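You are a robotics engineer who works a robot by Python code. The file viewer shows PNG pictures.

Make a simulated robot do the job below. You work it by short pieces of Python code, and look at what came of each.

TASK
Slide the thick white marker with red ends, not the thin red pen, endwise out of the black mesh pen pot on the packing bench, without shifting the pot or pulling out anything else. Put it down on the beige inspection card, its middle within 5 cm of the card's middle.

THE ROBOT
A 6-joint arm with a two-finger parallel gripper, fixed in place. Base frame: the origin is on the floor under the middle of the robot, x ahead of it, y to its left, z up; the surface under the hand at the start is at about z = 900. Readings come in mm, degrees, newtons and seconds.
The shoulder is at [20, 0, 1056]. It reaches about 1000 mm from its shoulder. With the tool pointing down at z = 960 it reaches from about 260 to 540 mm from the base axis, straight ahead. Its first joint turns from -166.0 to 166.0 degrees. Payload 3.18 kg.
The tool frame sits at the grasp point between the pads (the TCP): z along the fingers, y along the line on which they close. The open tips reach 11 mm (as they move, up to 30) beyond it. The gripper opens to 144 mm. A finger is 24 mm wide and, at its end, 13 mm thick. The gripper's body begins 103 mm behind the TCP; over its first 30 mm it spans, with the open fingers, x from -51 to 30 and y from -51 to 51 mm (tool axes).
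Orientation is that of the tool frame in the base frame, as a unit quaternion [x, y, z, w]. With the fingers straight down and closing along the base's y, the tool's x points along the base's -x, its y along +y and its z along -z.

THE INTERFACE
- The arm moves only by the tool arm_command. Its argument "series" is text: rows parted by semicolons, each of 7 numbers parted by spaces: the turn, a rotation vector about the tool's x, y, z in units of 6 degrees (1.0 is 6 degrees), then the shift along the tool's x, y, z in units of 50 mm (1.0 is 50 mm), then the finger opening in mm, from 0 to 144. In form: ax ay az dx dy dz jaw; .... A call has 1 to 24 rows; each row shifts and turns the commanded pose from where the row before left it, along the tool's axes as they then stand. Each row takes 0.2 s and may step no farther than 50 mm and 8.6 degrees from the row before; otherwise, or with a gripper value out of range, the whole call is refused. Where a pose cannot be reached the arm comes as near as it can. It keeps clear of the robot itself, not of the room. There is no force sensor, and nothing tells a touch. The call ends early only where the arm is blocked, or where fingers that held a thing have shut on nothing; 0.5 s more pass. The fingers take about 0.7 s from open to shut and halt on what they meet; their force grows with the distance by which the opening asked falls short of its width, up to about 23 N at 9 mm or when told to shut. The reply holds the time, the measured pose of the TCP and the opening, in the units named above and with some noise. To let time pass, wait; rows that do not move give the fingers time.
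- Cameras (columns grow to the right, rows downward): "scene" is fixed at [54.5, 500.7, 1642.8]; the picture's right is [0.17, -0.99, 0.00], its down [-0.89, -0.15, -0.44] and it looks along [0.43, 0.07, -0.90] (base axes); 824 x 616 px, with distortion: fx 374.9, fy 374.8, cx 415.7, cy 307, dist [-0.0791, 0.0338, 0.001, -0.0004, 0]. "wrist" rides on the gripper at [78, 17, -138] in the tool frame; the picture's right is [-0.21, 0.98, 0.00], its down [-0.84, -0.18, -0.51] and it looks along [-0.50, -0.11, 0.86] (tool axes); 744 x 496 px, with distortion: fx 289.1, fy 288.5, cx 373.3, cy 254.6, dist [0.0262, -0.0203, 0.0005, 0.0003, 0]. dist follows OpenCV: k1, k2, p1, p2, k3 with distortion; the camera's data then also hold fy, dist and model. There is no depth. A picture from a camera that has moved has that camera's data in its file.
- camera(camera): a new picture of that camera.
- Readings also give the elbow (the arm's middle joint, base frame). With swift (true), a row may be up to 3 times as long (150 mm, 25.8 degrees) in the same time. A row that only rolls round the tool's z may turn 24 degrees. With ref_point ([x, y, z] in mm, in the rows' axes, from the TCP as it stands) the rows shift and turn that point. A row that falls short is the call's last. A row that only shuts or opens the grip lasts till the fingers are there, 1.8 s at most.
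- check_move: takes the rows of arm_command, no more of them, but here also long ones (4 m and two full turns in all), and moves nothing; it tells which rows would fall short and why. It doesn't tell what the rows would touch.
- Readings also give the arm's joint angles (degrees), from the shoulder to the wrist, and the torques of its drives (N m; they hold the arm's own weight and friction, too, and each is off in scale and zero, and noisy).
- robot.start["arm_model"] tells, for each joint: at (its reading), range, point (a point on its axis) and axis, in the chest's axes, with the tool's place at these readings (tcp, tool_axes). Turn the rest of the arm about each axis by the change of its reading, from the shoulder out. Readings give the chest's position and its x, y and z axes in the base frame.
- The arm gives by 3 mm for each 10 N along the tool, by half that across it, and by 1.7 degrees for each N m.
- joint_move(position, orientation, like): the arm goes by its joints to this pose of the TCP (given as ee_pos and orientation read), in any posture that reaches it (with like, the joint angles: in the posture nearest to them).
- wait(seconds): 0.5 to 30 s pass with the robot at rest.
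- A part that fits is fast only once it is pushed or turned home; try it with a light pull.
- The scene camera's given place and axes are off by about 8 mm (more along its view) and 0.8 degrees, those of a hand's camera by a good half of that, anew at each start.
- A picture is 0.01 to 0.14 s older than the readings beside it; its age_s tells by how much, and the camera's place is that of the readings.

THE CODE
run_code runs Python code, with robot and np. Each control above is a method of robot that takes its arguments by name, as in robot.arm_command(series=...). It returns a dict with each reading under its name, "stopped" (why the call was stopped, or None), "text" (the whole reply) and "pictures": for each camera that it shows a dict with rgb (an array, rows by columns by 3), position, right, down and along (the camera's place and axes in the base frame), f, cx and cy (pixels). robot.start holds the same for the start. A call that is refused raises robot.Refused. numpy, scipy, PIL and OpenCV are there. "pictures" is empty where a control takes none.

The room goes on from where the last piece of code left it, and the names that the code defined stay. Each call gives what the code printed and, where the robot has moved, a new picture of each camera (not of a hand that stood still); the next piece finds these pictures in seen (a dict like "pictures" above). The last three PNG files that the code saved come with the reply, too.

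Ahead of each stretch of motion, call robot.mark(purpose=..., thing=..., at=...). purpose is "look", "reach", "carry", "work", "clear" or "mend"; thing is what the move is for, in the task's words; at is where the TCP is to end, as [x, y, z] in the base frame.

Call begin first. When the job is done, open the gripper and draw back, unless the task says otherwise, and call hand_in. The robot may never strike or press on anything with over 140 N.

Request:
begin()

```text
The code runs in /workdir/runs/start0.
t: 0.0
ee_pos: [435.2, -52.7, 956.0]
orientation: [-0.001, 1.0, 0.0, 0.0]
gripper_width: 143.4
joint angles: [7.2, 16.1, 0.0, 116.8, -0.1, 47.1, -7.2]
joint torques: [1.78, -16.67, -0.24, -6.92, 0.01, -0.18, 0.04]
elbow: [163.9, -18.9, 1424.0]
chest position: [-0.5, 0.4, 1055.1]
chest axes: [[1.0, 0.0, 0.0], [0.0, 1.0, 0.0], [0.0, 0.0, 1.0]]
at 0 s; pictures: scene, wrist
```

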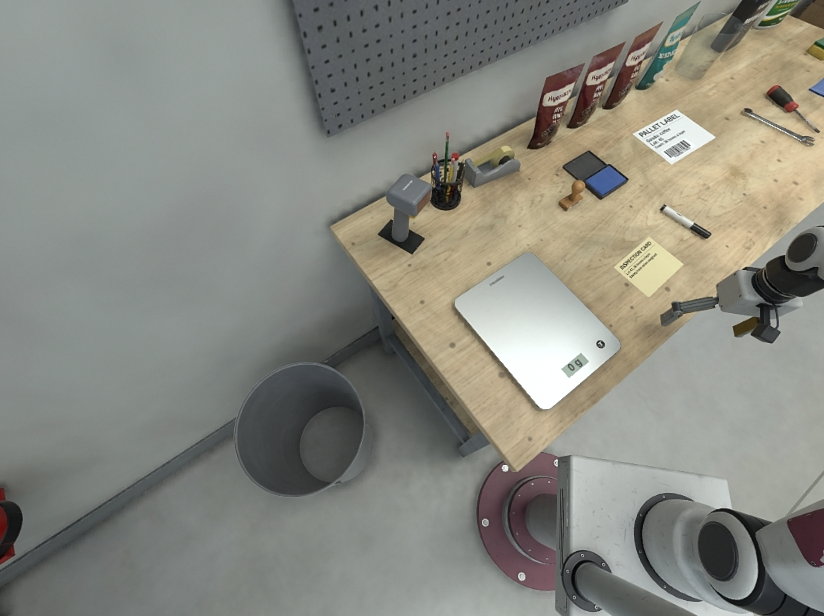

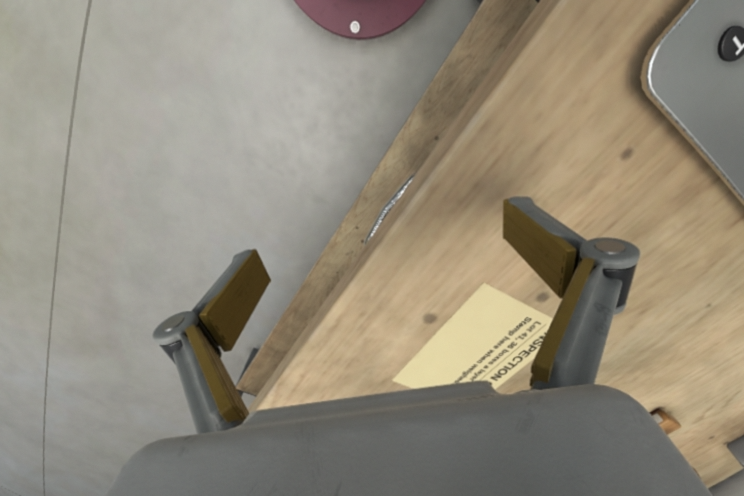

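```python
import cv2, numpy as np
from PIL import Image
st=robot.start
print({k:v for k,v in st.items() if k not in('pictures',)})
for n,p in st['pictures'].items():
    print(n,{k:v for k,v in p.items() if k!='rgb'})
sc=st['pictures']['scene']
def crop(p,x0,y0,x1,y1,s,name):
    im=Image.fromarray(p['rgb'] if isinstance(p,dict) else p).crop((x0,y0,x1,y1)).resize(((x1-x0)*s,(y1-y0)*s),Image.BICUBIC); im.save(name)
ims=[robot.camera(camera='scene')['pictures']['scene']['rgb'].astype(float) for i in range(8)]
avg=np.mean(ims,0).round().astype(np.uint8)
crop(avg,400,115,500,225,9,'pot.png')
crop(avg,350,100,750,400,3,'wide.png')
```

```text
{'stopped': None, 'text': 't: 0.0\nee_pos: [435.2, -52.7, 956.0]\norientation: [-0.001, 1.0, 0.0, 0.0]\ngripper_width: 143.4\njoint angles: [7.2, 16.1, 0.0, 116.8, -0.1, 47.1, -7.2]\njoint torques: [1.78, -16.67, -0.24, -6.92, 0.01, -0.18, 0.04]\nelbow: [163.9, -18.9, 1424.0]\nchest position: [-0.5, 0.4, 1055.1]\nchest axes: [[1.0, 0.0, 0.0], [0.0, 1.0, 0.0], [0.0, 0.0, 1.0]]', 't': 0.0, 'ee_pos': [435.2, -52.7, 956.0], 'orientation': [-0.001, 1.0, 0.0, 0.0], 'gripper_width': 143.4, 'joint angles': [7.2, 16.1, 0.0, 116.8, -0.1, 47.1, -7.2], 'joint torques': [1.78, -16.67, -0.24, -6.92, 0.01, -0.18, 0.04], 'elbow': [163.9, -18.9, 1424.0], 'chest position': [-0.5, 0.4, 1055.1], 'chest axes': [[1.0, 0.0, 0.0], [0.0, 1.0, 0.0], [0.0, 0.0, 1.0]], 'arm_model': {'at': [7.23, 16.12, 0.0, 116.77, -0.08, 47.08, -7.16], 'range': [[-164.0, 164.0], [-84.0, 118.0], [0.0, 0.0], [2.0, 147.0], [-164.0, 164.0], [-115.0, 55.0], [-172.0, 172.0]], 'point': [[20.0, 0.0, -168.4], [20.0, 0.0, 0.0], [52.5, -4.1, 113.4], [164.9, -18.4, 367.4], [269.0, -31.6, 322.1], [435.3, -52.7, 166.4], [435.3, -52.7, 96.4]], 'axis': [[0.0, 0.0, -1.0], [0.1258, 0.9921, 0.0], [0.0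, 0.0, 0.0], [0.1258, 0.9921, 0.0], [0.7268, -0.0922, -0.6806], [0.1248, 0.9922, -0.0011], [0.0004, -0.0011, -1.0]], 'slides': [False, False, False, False, False, False, False], 'tcp': [435.4, -53.0, -99.6], 'tool_axes': [[-1.0, 0.0003, -0.0004], [0.0003, 1.0, -0.0011], [0.0004, -0.0011, -1.0]]}}
scene {'position': array([  54.5,  500.7, 1642.8]), 'right': array([ 0.1668, -0.986 ,  0.    ]), 'down': array([-0.8869, -0.15  , -0.437 ]), 'along': array([ 0.4309,  0.0729, -0.8995]), 'f': 374.9, 'cx': 415.7, 'cy': 307.0, 'fy': 374.8, 'dist': array([-0.0791,  0.0338,  0.001 , -0.0004,  0.    ]), 'model': 'radial', 'age_s': 0.022}
wrist {'position': array([ 355.4,  -35.6, 1092.4]), 'right': array([ 2.083e-01,  9.780e-01, -4.000e-04]), 'down': array([ 0.8427, -0.1793,  0.5076]), 'along': array([ 0.4964, -0.1061, -0.8615]), 'f': 289.1, 'cx': 373.3, 'cy': 254.6, 'fy': 288.5, 'dist': array([ 0.0262, -0.0203,  0.0005,  0.0003,  0.    ]), 'model': 'radial', 'age_s': 0.039}
at 0 s; pictures: pot.png, wide.png
```

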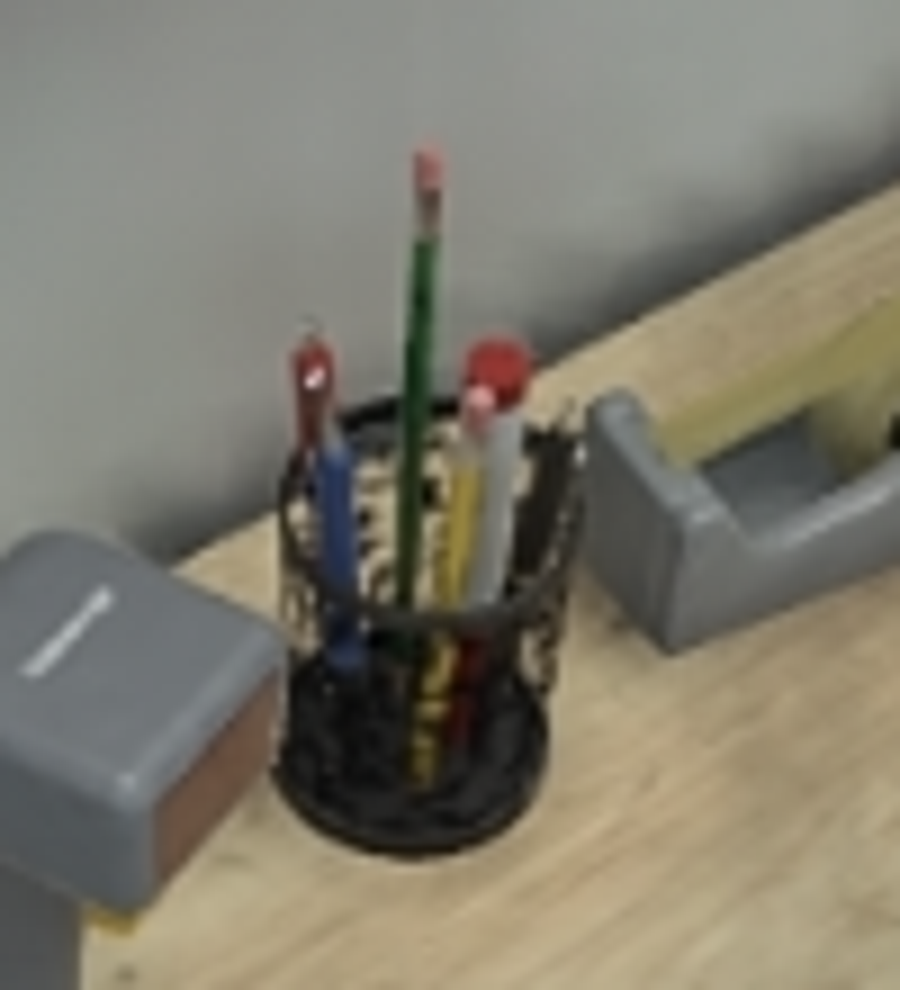

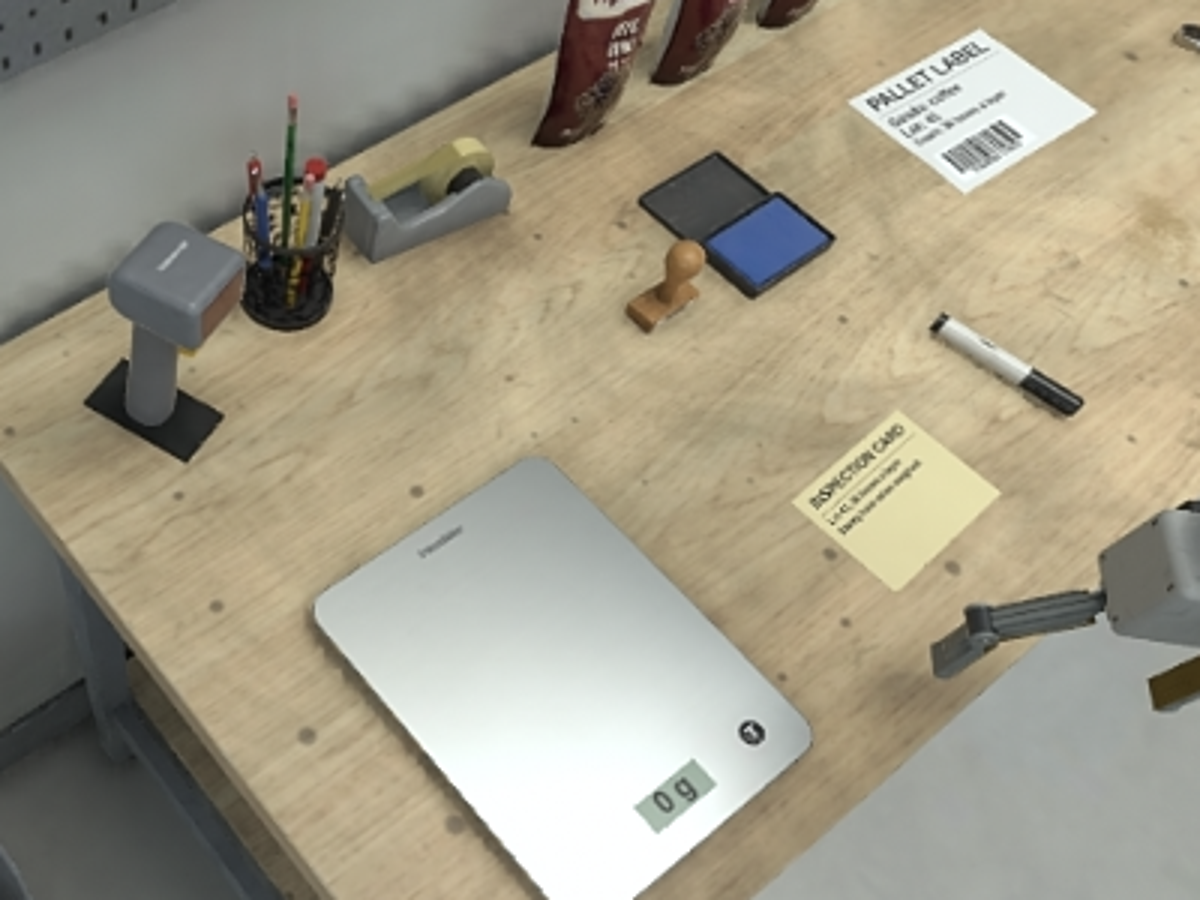

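```python
from scipy.spatial.transform import Rotation as Rot
def KD(p): return np.array([[p['f'],0,p['cx']],[0,p['fy'],p['cy']],[0,0,1.]]),np.array(p['dist'],float)
def RC(p): return np.array([p['right'],p['down'],p['along']],float).T
def ray(p,u,v):
    K,D=KD(p); x=cv2.undistortPointsIter(np.array([[[u,v]]],float),K,D,None,None,(3,100,1e-9))[0,0]
    d=RC(p)@np.array([x[0],x[1],1]); return np.array(p['position'],float),d/np.linalg.norm(d)
def onz(p,u,v,z=900):
    o,d=ray(p,u,v); return o+d*(z-o[2])/d[2]
def proj(p,P):
    K,D=KD(p); P=np.atleast_2d(P).astype(float); Q=(P-p['position'])@RC(p)
    return cv2.projectPoints(Q,np.zeros(3),np.zeros(3),K,D)[0][:,0]
def tri(rays):
    A=np.zeros((3,3));b=np.zeros(3)
    for o,d in rays:
        M=np.eye(3)-np.outer(d,d);A+=M;b+=M@o
    P=np.linalg.solve(A,b); return P,[round(float(np.linalg.norm(np.cross(P-o,d))),1) for o,d in rays]
np.set_printoptions(precision=1,suppress=True)
wr=st['pictures']['wrist']
W=lambda x,y:(350+(x+.5)/3-.5,100+(y+.5)/3-.5)
Z=lambda x,y:(400+(x+.5)/9-.5,115+(y+.5)/9-.5)
card=[onz(sc,*W(*q)) for q in [(898,408),(1001,492),(897,591),(792,501)]]
print('card',card,np.mean(card,0))
print('tri card',tri([ray(sc,*W(897,591)),ray(wr,485,283)]),tri([ray(sc,*W(1001,492)),ray(wr,392,380)]))
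print('knots',tri([ray(sc,*W(952,567)),ray(wr,430,318)]),tri([ray(sc,*W(829,554)),ray(wr,543,297)]),tri([ray(sc,*W(781,677)),ray(wr,627,154)]))
print('pot base',[onz(sc,*Z(*q)) for q in [(272,750),(550,745),(412,857)]])
for z in (980,990,1000,1010): print('rim',z,[onz(sc,*Z(*q),z) for q in [(280,510),(585,510),(430,620),(430,400)]])
for z in (1020,1030,1040,1050): print('marker top',z,onz(sc,*Z(498,360),z))
print('bench corners',[onz(sc,*q) for q in [(330,226),(517,471),(530,120),(824,205)]])
print('scanner base',[onz(sc,*W(*q)) for q in [(85,402),(125,360),(224,415),(187,461)]])
print('tape',[onz(sc,*W(*q)) for q in [(374,263),(510,210)]])
print('stamp',onz(sc,*W(660,310)),'marker2',onz(sc,*W(938,325),908),onz(sc,*W(1078,408),908))
print('scale',[onz(sc,*q,920) for q in [(454,302),(529,250),(622,345),(545,410)]])
```

```text
card [array([704.8,  16.7, 900. ]), array([634.3, -59.2, 900. ]), array([526. ,  37.7, 900. ]), array([594.4, 114.3, 900. ])] [614.9  27.4 900. ]
tri card (array([531.2,  29.7, 883.2]), [4.7, 4.7]) (array([652.8, -77.1, 875. ]), [0.9, 0.9])
knots (array([568.1, -23.1, 875.8]), [3.2, 3.2]) (array([556.9,  81.1, 883.3]), [3.7, 3.7]) (array([438. , 127. , 886.7]), [5.8, 5.8])
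pot base [array([726.1, 577.3, 900. ]), array([741.7, 498.6, 900. ]), array([693.6, 532.5, 900. ])]
rim 980 [array([738.1, 579.6, 980. ]), array([752.3, 498.7, 980. ]), array([705.4, 534.8, 980. ]), array([786.5, 545.1, 980. ])]
rim 990 [array([727.8, 578.4, 990. ]), array([741.8, 498.8, 990. ]), array([695.6, 534.3, 990. ]), array([775.5, 544.5, 990. ])]
rim 1000 [array([ 717.5,  577.2, 1000. ]), array([ 731.3,  498.8, 1000. ]), array([ 685.7,  533.8, 1000. ]), array([ 764.4,  543.8, 1000. ])]
rim 1010 [array([ 707.2,  576. , 1010. ]), array([ 720.8,  498.8, 1010. ]), array([ 675.9,  533.3, 1010. ]), array([ 753.4,  543.1, 1010. ])]
marker top 1020 [ 760.1  526.8 1020. ]
marker top 1030 [ 748.7  526.4 1030. ]
marker top 1040 [ 737.4  526.  1040. ]
marker top 1050 [ 726.1  525.6 1050. ]
bench corners [array([595.5, 808. , 900. ]), array([110. , 320.5, 900. ]), array([1085.2,  326.1,  900. ]), array([ 894.8, -468.8,  900. ])]
scanner base [array([591.6, 685. , 900. ]), array([639.5, 661.4, 900. ]), array([597.5, 571.3, 900. ]), array([548.5, 593.2, 900. ])]
tape [array([782.7, 466.8, 900. ]), array([870. , 350.1, 900. ])]
stamp [774.3 215.9 900. ] marker2 [796.6 -24.8 908. ] [ 726.7 -133.3  908. ]
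scale [array([426.4, 479.7, 920. ]), array([591.2, 322.8, 920. ]), array([385.9, 119.8, 920. ]), array([225.9, 278.5, 920. ])]
at 0 s; pictures: none, as the robot has not moved
```

```python
from scipy.optimize import least_squares
from scipy.spatial.transform import Slerp
am=st['arm_model']; chest=np.array([0,0,1055.6])
def fk(q,pts=False):
    R=np.eye(3);t=np.zeros(3);P=[]
    for i in range(7):
        a=np.array(am['axis'][i]);p=np.array(am['point'][i])
        P.append(R@p+t+chest)
        if np.linalg.norm(a)<.5: continue
        Ri=Rot.from_rotvec(a/np.linalg.norm(a)*np.radians(q[i]-am['at'][i])).as_matrix()
        t=t+R@(p-Ri@p);R=R@Ri
    out=(R@np.array(am['tcp'])+t+chest,R@np.array(am['tool_axes']).T)
    return out+(P,) if pts else out
idx=[0,1,3,4,5,6]; rng=np.array(am['range'])[idx]
def ik(p,R,q0):
    def full(x): q=np.zeros(7);q[idx]=x;return q
    def f(x):
        pp,RR=fk(full(x));return np.r_[pp-p,300*Rot.from_matrix(RR.T@R).as_rotvec()]
    r=least_squares(f,np.clip(np.array(q0,float)[idx],rng[:,0]+.01,rng[:,1]-.01),bounds=(rng[:,0],rng[:,1]))
    return full(r.x),round(float(np.linalg.norm(r.fun)),1)
def ori(az,pitch,roll=0):
    a,t=np.radians([az,pitch])
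    z=np.array([np.cos(t)*np.cos(a),np.cos(t)*np.sin(a),-np.sin(t)]);y=np.array([-np.sin(a),np.cos(a),0]);x=np.cross(y,z)
    return np.array([x,y,z]).T@Rot.from_euler('z',roll,degrees=True).as_matrix()
def rows(p0,R0,poses):
    out=[];p,R=np.array(p0,float),R0
    for pp,RR,j in poses:
        a=np.degrees(Rot.from_matrix(R.T@RR).as_rotvec())/6;d=R.T@(pp-p)/50
        assert np.linalg.norm(d)<=1.0 and np.linalg.norm(a)<=1.43,(np.linalg.norm(d),np.linalg.norm(a))
        out.append(' '.join('%.4f'%v for v in np.r_[a,d])+' %.1f'%j);p,R=pp,RR
    return '; '.join(out)
def ease(n,r=0.25):
    t=(np.arange(n)+.5)/n;v=np.minimum(1,np.minimum(t,1-t)/r);v=np.sin(v*np.pi/2);return np.cumsum(v)/v.sum()
def bez(C,s):
    C=[np.array(c,float) for c in C]
    while len(C)>1: C=[a*(1-s)+b*s for a,b in zip(C[:-1],C[1:])]
    return C[0]
def path(C,R0,R1,j0,j1,n):
    sl=Slerp([0,1],Rot.from_matrix([R0,R1]))
    return [(bez(C,s),sl(min(s,1)).as_matrix(),j0+(j1-j0)*s) for s in ease(n)]
def pose(r): return np.array(r['ee_pos'],float),Rot.from_quat(r['orientation']).as_matrix()
p0,R0=pose(st)
P1=np.array([620,415,1120.]);R1=ori(40,38)
ps=path([p0,p0+[30,90,130],P1+[-70,-110,25],P1],R0,R1,143,72,17)
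q=st['joint angles']
for pp,RR,j in ps:
    q,e=ik(pp,RR,q);print(pp,q,e)
ser=rows(p0,R0,ps)
print(robot.check_move(series=ser)['text'])
```

```text
[436.4 -49.  961.1] [  6.9  15.4   0.  116.8   0.4  47.2  -7.8] 0.0
[440.2 -37.6 975.3] [  5.9  13.5   0.  116.8   1.7  47.3  -9. ] 0.0
[446.8 -17.7 995.7] [  3.9  11.    0.  116.4   3.4  47.5 -10.3] 0.0
[ 455.9   10.  1018.3] [  1.    8.6   0.  115.7   5.3  47.2 -11. ] 0.0
[ 466.7   42.4 1039.7] [ -2.5   6.9   0.  114.6   6.8  46.5 -11.1] 0.0
[ 478.7   77.6 1058.7] [ -6.4   5.9   0.  113.1   7.9  45.2 -10.5] 0.0
[ 491.6  115.1 1075.5] [-10.5   5.7   0.  111.3   8.6  43.3  -9.6] 0.0
[ 505.4  153.9 1089.8] [-14.5   6.3   0.  109.2   9.   41.   -8.6] 0.0
[ 519.9  193.5 1101.8] [-18.4   7.6   0.  106.9   9.   38.1  -7.7] 0.0
[ 535.   232.9 1111.4] [-21.9   9.4   0.  104.3   8.9  35.   -7.2] 0.0
[ 550.4  271.6 1118.6] [-25.   11.8   0.  101.6   9.   31.5  -7.3] 0.0
[ 566.   308.7 1123.3] [-27.6  14.4   0.   98.9   9.5  27.8  -8.3] 0.0
[ 581.8  343.5 1125.4] [-29.7  17.4   0.   96.3  10.8  23.8 -10.7] 0.0
[ 596.8  374.2 1125.2] [-31.2  20.3   0.   93.9  13.7  19.9 -14.9] 0.0
[ 609.2  397.  1123.2] [-32.   22.9   0.   92.1  18.3  16.6 -20.9] 0.0
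[ 617.2  410.6 1120.9] [-32.4  24.5   0.   91.   23.3  14.5 -26.9] 0.0
[ 620.  415. 1120.] [-32.5  25.1   0.   90.7  25.5  13.7 -29.5] 0.0
every row is in reach
at 0 s; pictures: scene, wrist
```

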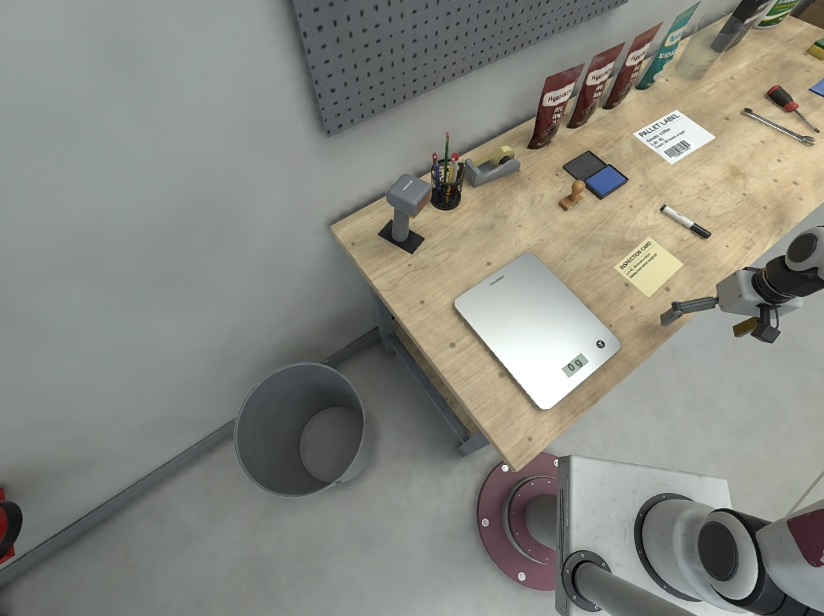

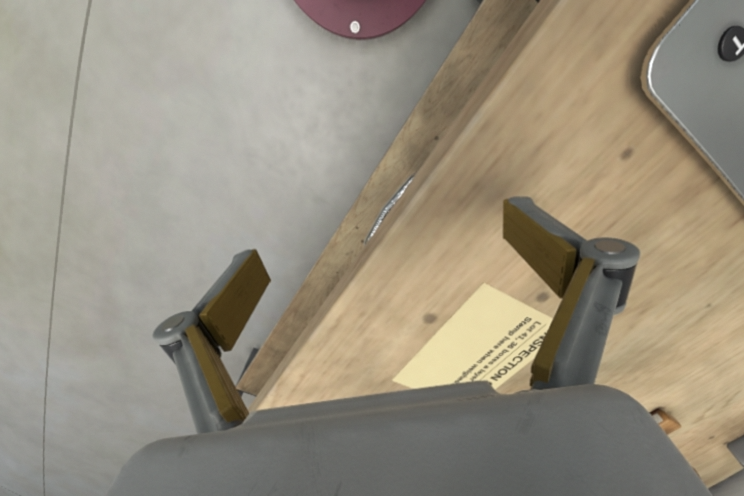

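```python
def snap(cam,n=8):
    L=[robot.camera(camera=cam) for i in range(n)]
    ps=[l['pictures'][cam] for l in L];p=dict(ps[0])
    p['rgb']=np.mean([x['rgb'].astype(float) for x in ps],0).round().astype(np.uint8)
    for k in('position','right','down','along'): p[k]=np.mean([x[k] for x in ps],0)
    p['last']={k:v for k,v in L[-1].items() if k!='pictures'}
    return p
S0=snap('scene');W0=snap('wrist');print(W0['last'])
R1=ori(37,39)
ps=path([p0,p0+[30,90,130],P1+[-70,-110,25],P1],R0,R1,143,76,17)
robot.mark(purpose='reach',thing='thick white marker with red ends',at=P1.tolist())
r=robot.arm_command(series=rows(p0,R0,ps));print(r['text'])
cmd=(P1,R1)
S1=snap('scene');W1=snap('wrist')
```

```text
{'stopped': None, 'text': 'taken', 'taken': ''}
t: 4.0
ee_pos: [621.1, 413.0, 1121.2]
orientation: [-0.283, 0.857, 0.134, 0.41]
gripper_width: 76.3
joint angles: [-33.7, 25.1, 0.0, 89.8, 9.0, 14.3, -10.6]
joint torques: [1.88, -21.49, -0.24, -9.15, 0.18, -1.45, -0.01]
elbow: [189.2, 112.2, 1394.9]
joints allow a turn about the tool's z of: [180.0, -160.0]
chest position: [-0.5, 0.4, 1055.1]
chest axes: [[1.0, 0.0, 0.0], [0.0, 1.0, 0.0], [0.0, 0.0, 1.0]]
at 4 s; pictures: scene, wrist
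```

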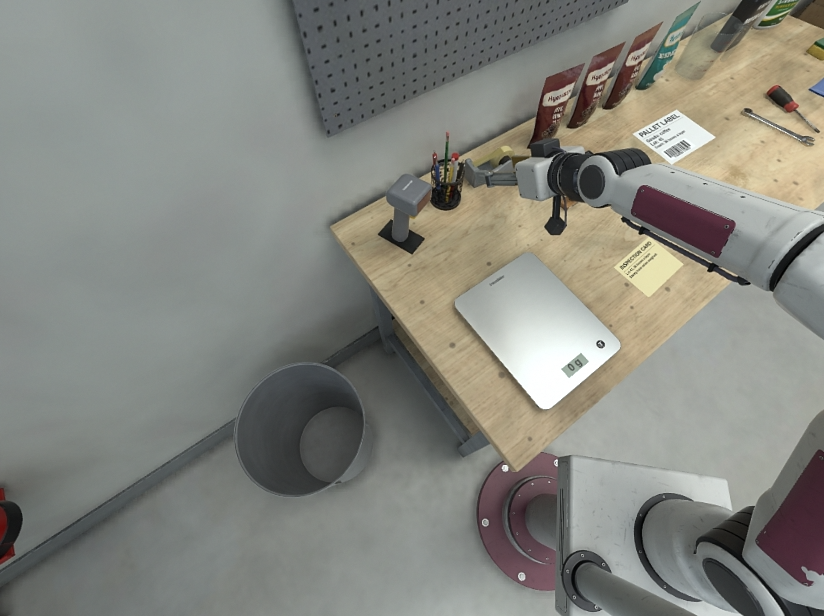

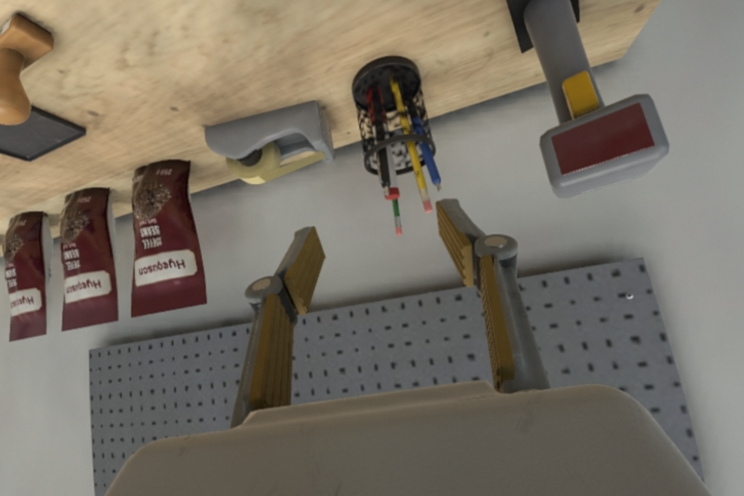

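```python
from PIL import ImageDraw
def gcrop(p,x0,y0,x1,y1,s,name,step=10,gam=1.0,marks=None,lines=None):
    a=(255*(p['rgb']/255.)**gam).astype(np.uint8)
    im=Image.fromarray(a).crop((x0,y0,x1,y1)).resize(((x1-x0)*s,(y1-y0)*s),Image.LANCZOS);d=ImageDraw.Draw(im)
    T=lambda u,v:((u-x0+.5)*s,(v-y0+.5)*s)
    for x in range((x0//step+1)*step,x1,step): X=T(x,0)[0];d.line([X,0,X,8],fill='cyan');d.text((X+2,8),str(x),fill='cyan')
    for y in range((y0//step+1)*step,y1,step): Y=T(0,y)[1];d.line([0,Y,8,Y],fill='cyan');d.text((10,Y-5),str(y),fill='cyan')
    for m in (marks if marks is not None else []):
        X,Y=T(*m);d.line([X-5,Y,X+5,Y],fill='lime');d.line([X,Y-5,X,Y+5],fill='lime')
    for l in (lines or []): d.line([T(*m) for m in l],fill='cyan')
    im.save(name)
    return lambda X,Y:(x0+X/s-.5,y0+Y/s-.5)
A1=gcrop(W1,335,45,465,245,6,'w1.png',gam=.7)
B0=gcrop(S0,420,125,475,215,13,'s0.png',gam=.75)
print({k:v for k,v in W1.items() if k!='rgb'})
```

```text
{'position': array([ 484.5,  335.1, 1148.5]), 'right': array([-0.5,  0.9,  0.2]), 'down': array([ 0.2, -0.1,  1. ]), 'along': array([ 0.9,  0.5, -0.2]), 'f': 289.1, 'cx': 373.3, 'cy': 254.6, 'fy': 288.5, 'dist': array([ 0., -0.,  0.,  0.,  0.]), 'model': 'radial', 'age_s': 0.046, 'last': {'stopped': None, 'text': 'taken', 'taken': ''}}
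at 4 s; pictures: w1.png, s0.png
```

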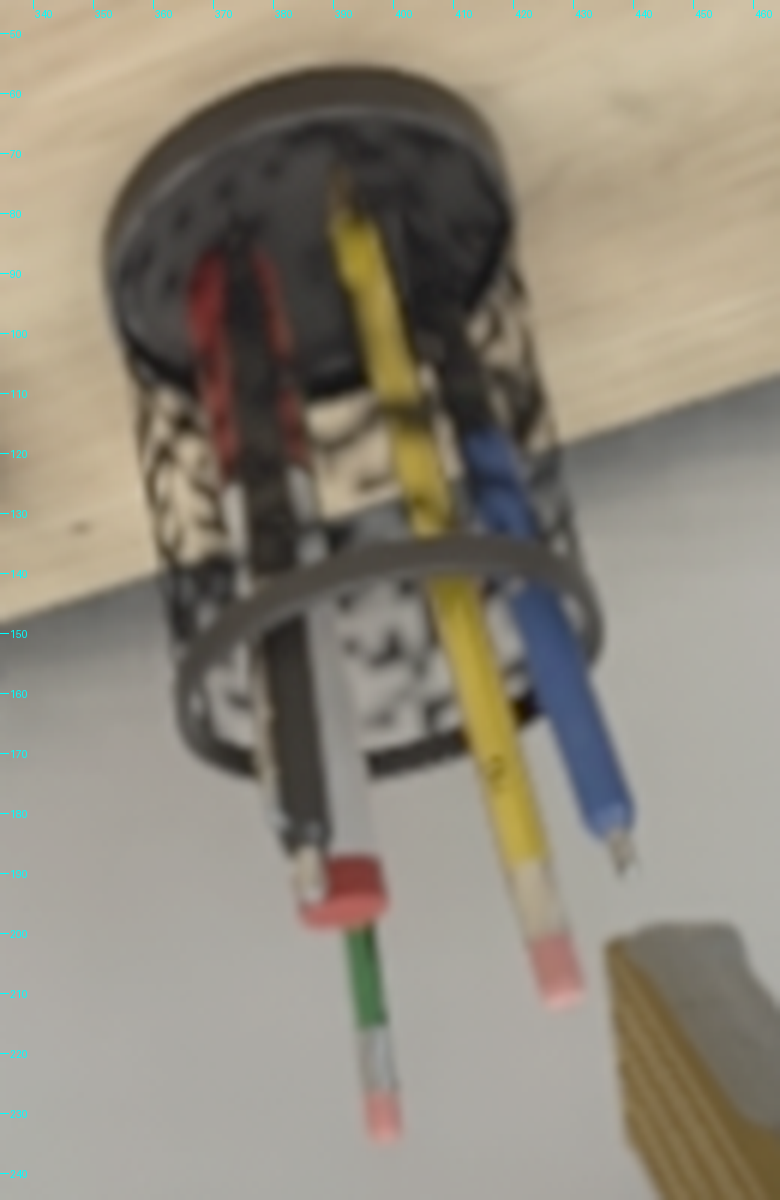

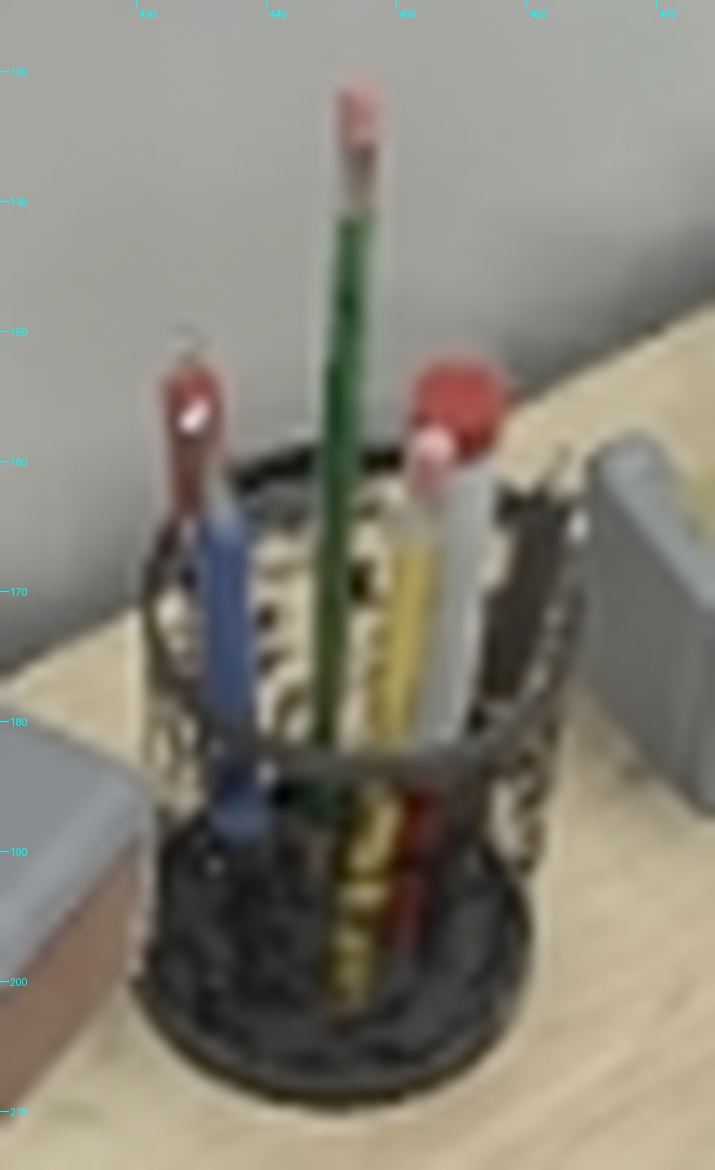

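```python
tops={'marker':(B0(460,395),A1(345,908)),'green':(B0(358,100),A1(385,1132)),'yellow':(B0(434,442),A1(563,997)),'blue':(B0(217,470),A1(626,872)),'black':(B0(563,455),A1(313,897))}
for k,(a,b) in tops.items(): print(k,tri([ray(S0,*a),ray(W1,*b)]))
C0=gcrop(S0,455,20,665,220,6,'s0.png',step=20)
W1r=gcrop(W1,0,0,350,350,4,'w1.png',step=20,gam=.8)
```

```text
marker (array([ 745.4,  526. , 1032.6]), [0.5, 0.5])
green (array([ 776.3,  549.8, 1068.3]), [1.8, 1.8])
yellow (array([ 691.8,  527.3, 1069.9]), [0.7, 0.7])
blue (array([ 711.2,  565.3, 1038.8]), [0.6, 0.6])
black (array([ 727.1,  506.3, 1038.7]), [0.6, 0.6])
at 4 s; pictures: s0.png, w1.png
```

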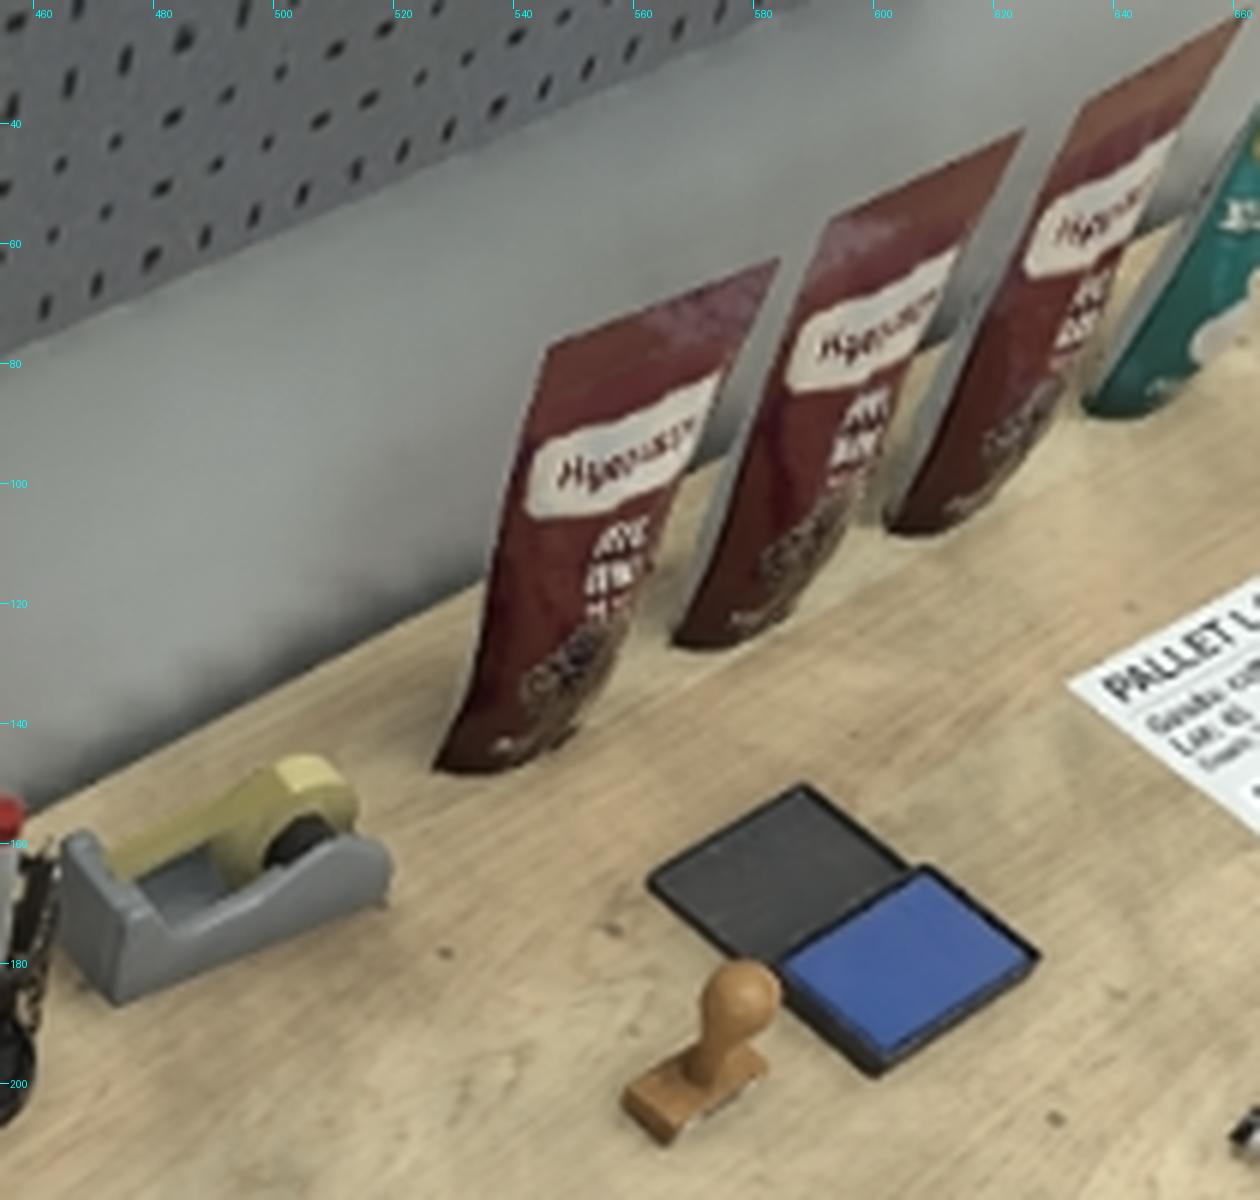

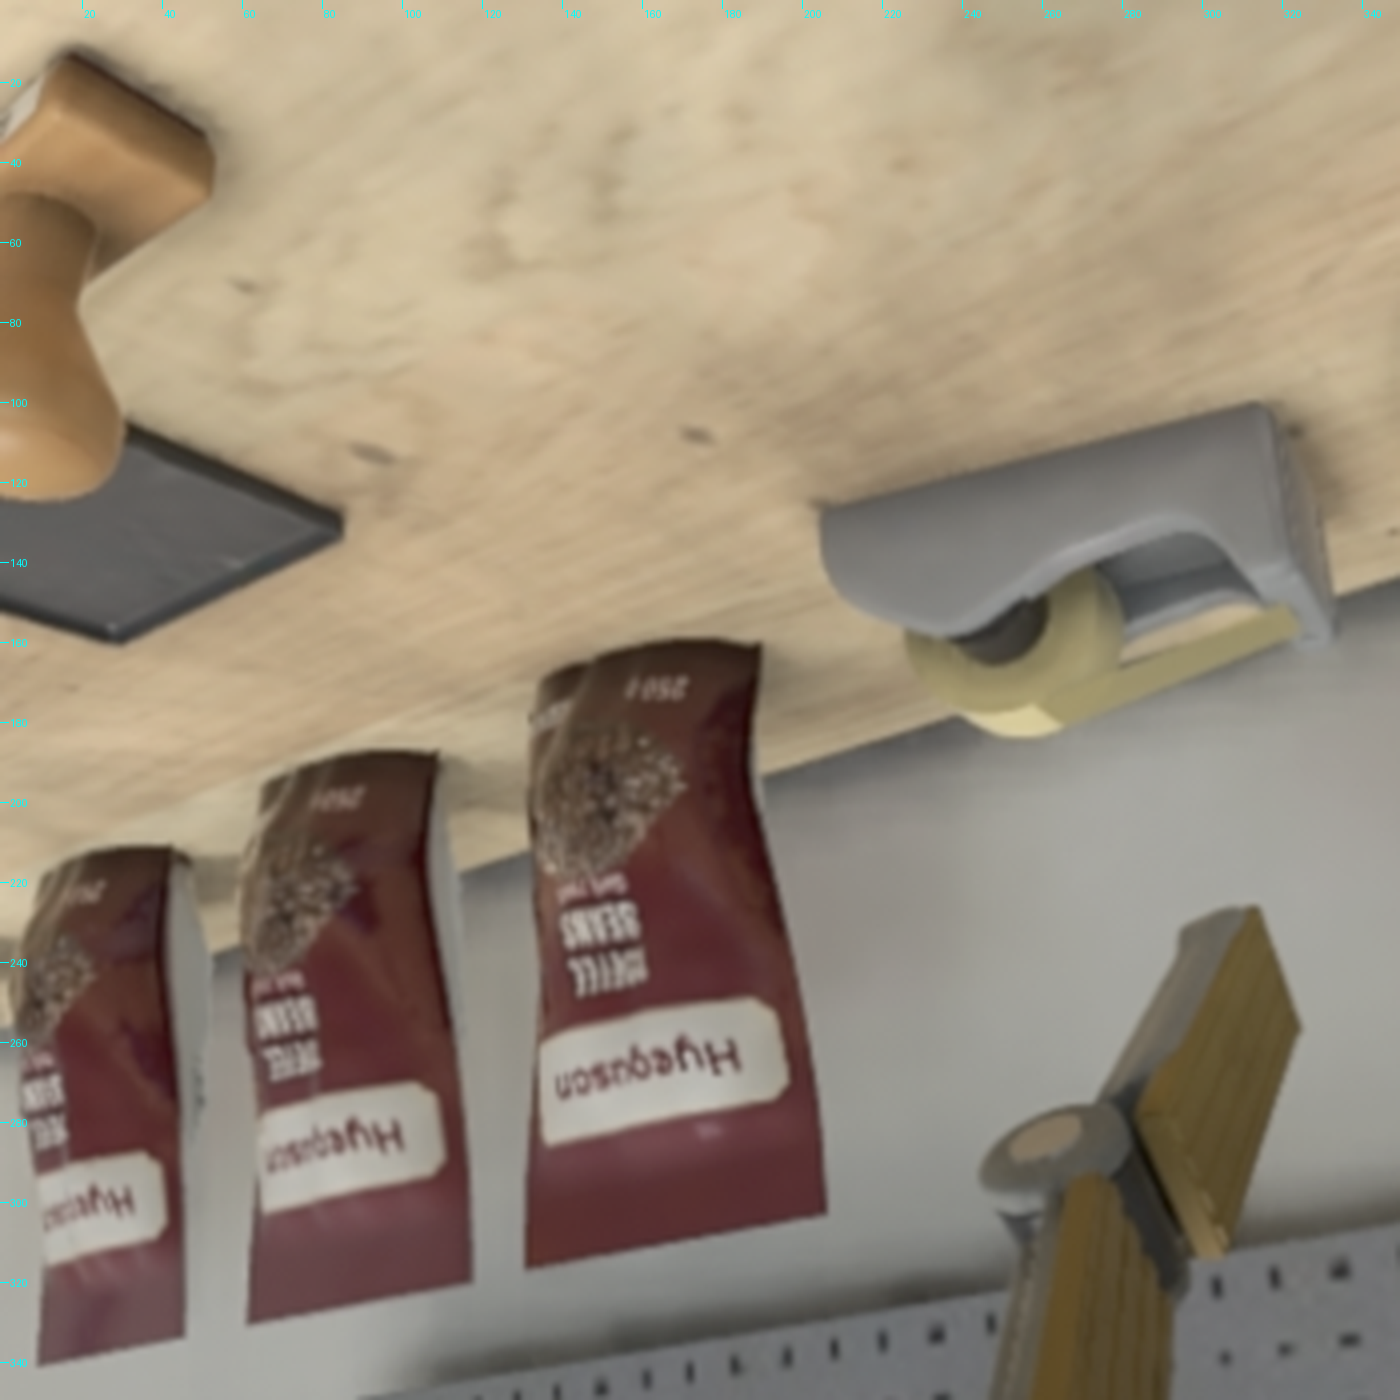

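```python
obs={}  # name -> {view:(u,v)}; names starting with b_ lie on the bench
def add(n,**k): obs.setdefault(n,{}).update(k)
add('p1a',S0=C0(547,349),W1=W1r(828,1214));add('p1b',S0=C0(781,256),W1=W1r(525,1269))
add('p2a',S0=C0(829,219),W1=W1r(473,1281));add('p2b',S0=C0(1026,126),W1=W1r(247,1325))
add('p3a',S0=C0(1083,105),W1=W1r(186,1336));add('p3b',S0=C0(1250,9),W1=W1r(37,1366))
add('b_k1',S0=C0(446,953),W1=W1r(697,435));add('b_k2',S0=C0(611,930),W1=W1r(373,454));add('b_k3',S0=C0(633,1030),W1=W1r(244,287))
add('b_p1',S0=C0(431,770),W1=W1r(762,643));add('b_p2',S0=C0(669,643),W1=W1r(440,752))
for k,(a,b) in tops.items():
    if k in('marker','yellow','green'): add(k,S0=a,W1=b)
D0=gcrop(S0,315,120,445,270,8,'s0.png',step=20)
E1=gcrop(W1,490,0,700,310,4,'w1.png',step=20,gam=.8)
F0=gcrop(S0,580,220,780,370,6,'s0b.png',step=20)
```

```text
at 4 s; pictures: s0.png, w1.png, s0b.png
```

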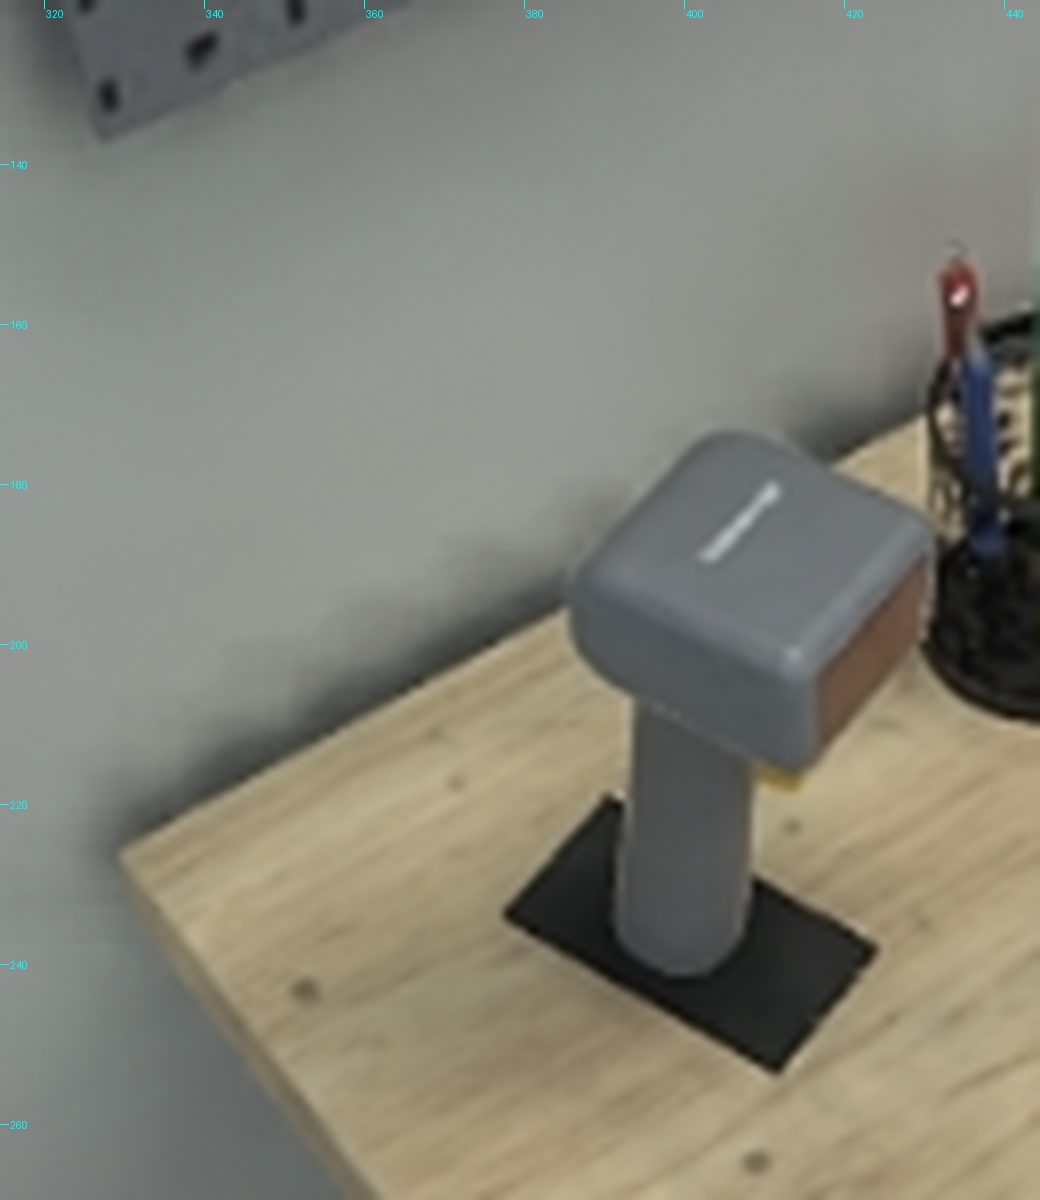

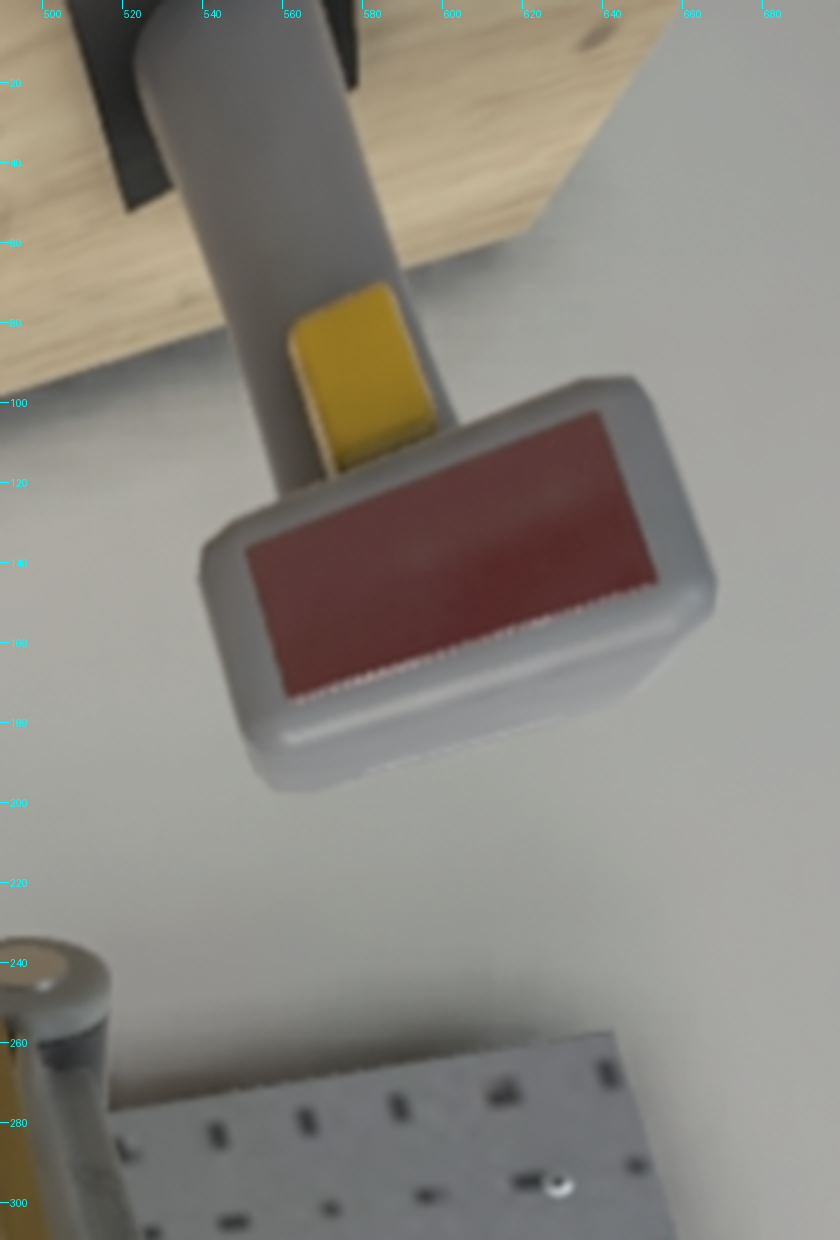

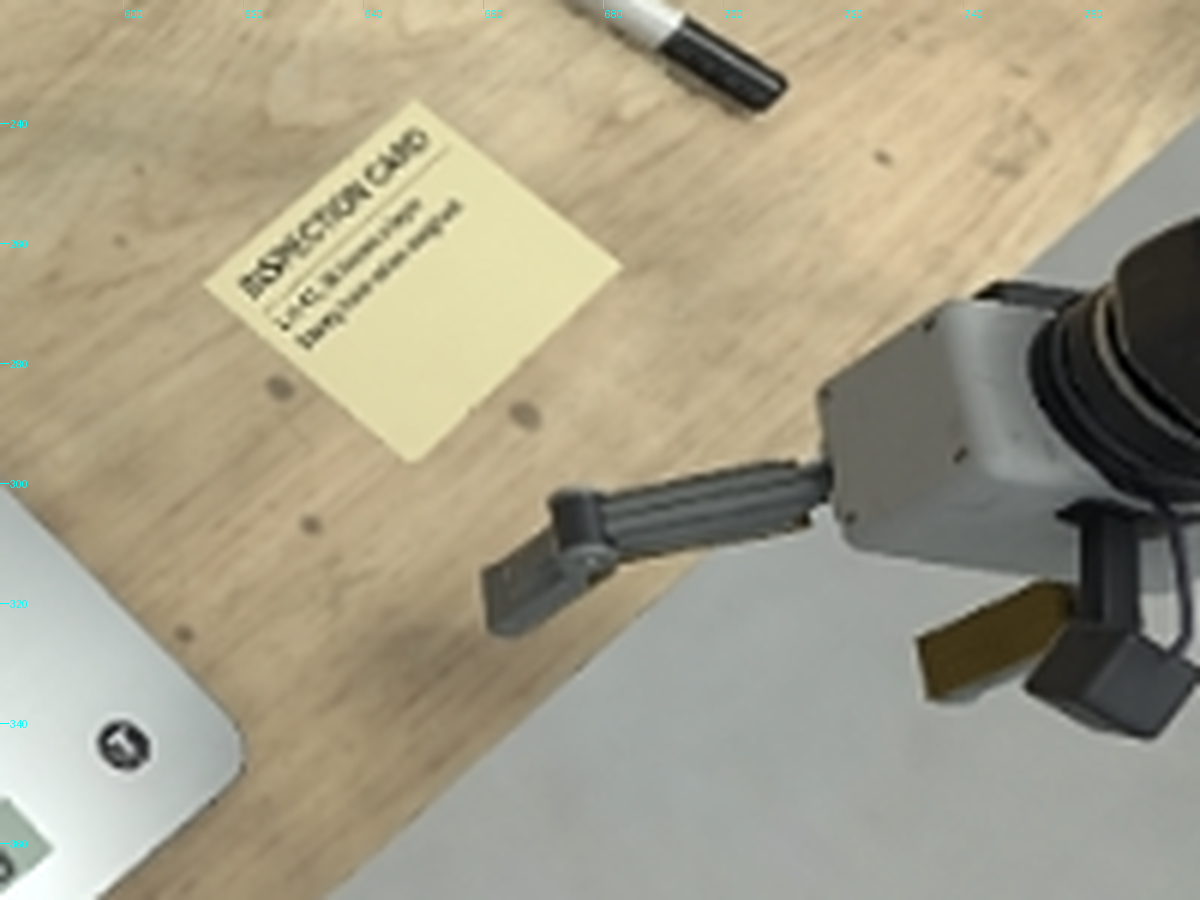

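```python
G0=gcrop(W0,380,10,744,400,3,'w0.png',step=20)
H1=gcrop(S1,455,130,595,245,9,'s1.png',step=20)
I1=gcrop(W1,230,185,540,330,4,'w1.png',step=20,gam=.8)
```

```text
at 4 s; pictures: w0.png, s1.png, w1.png
```

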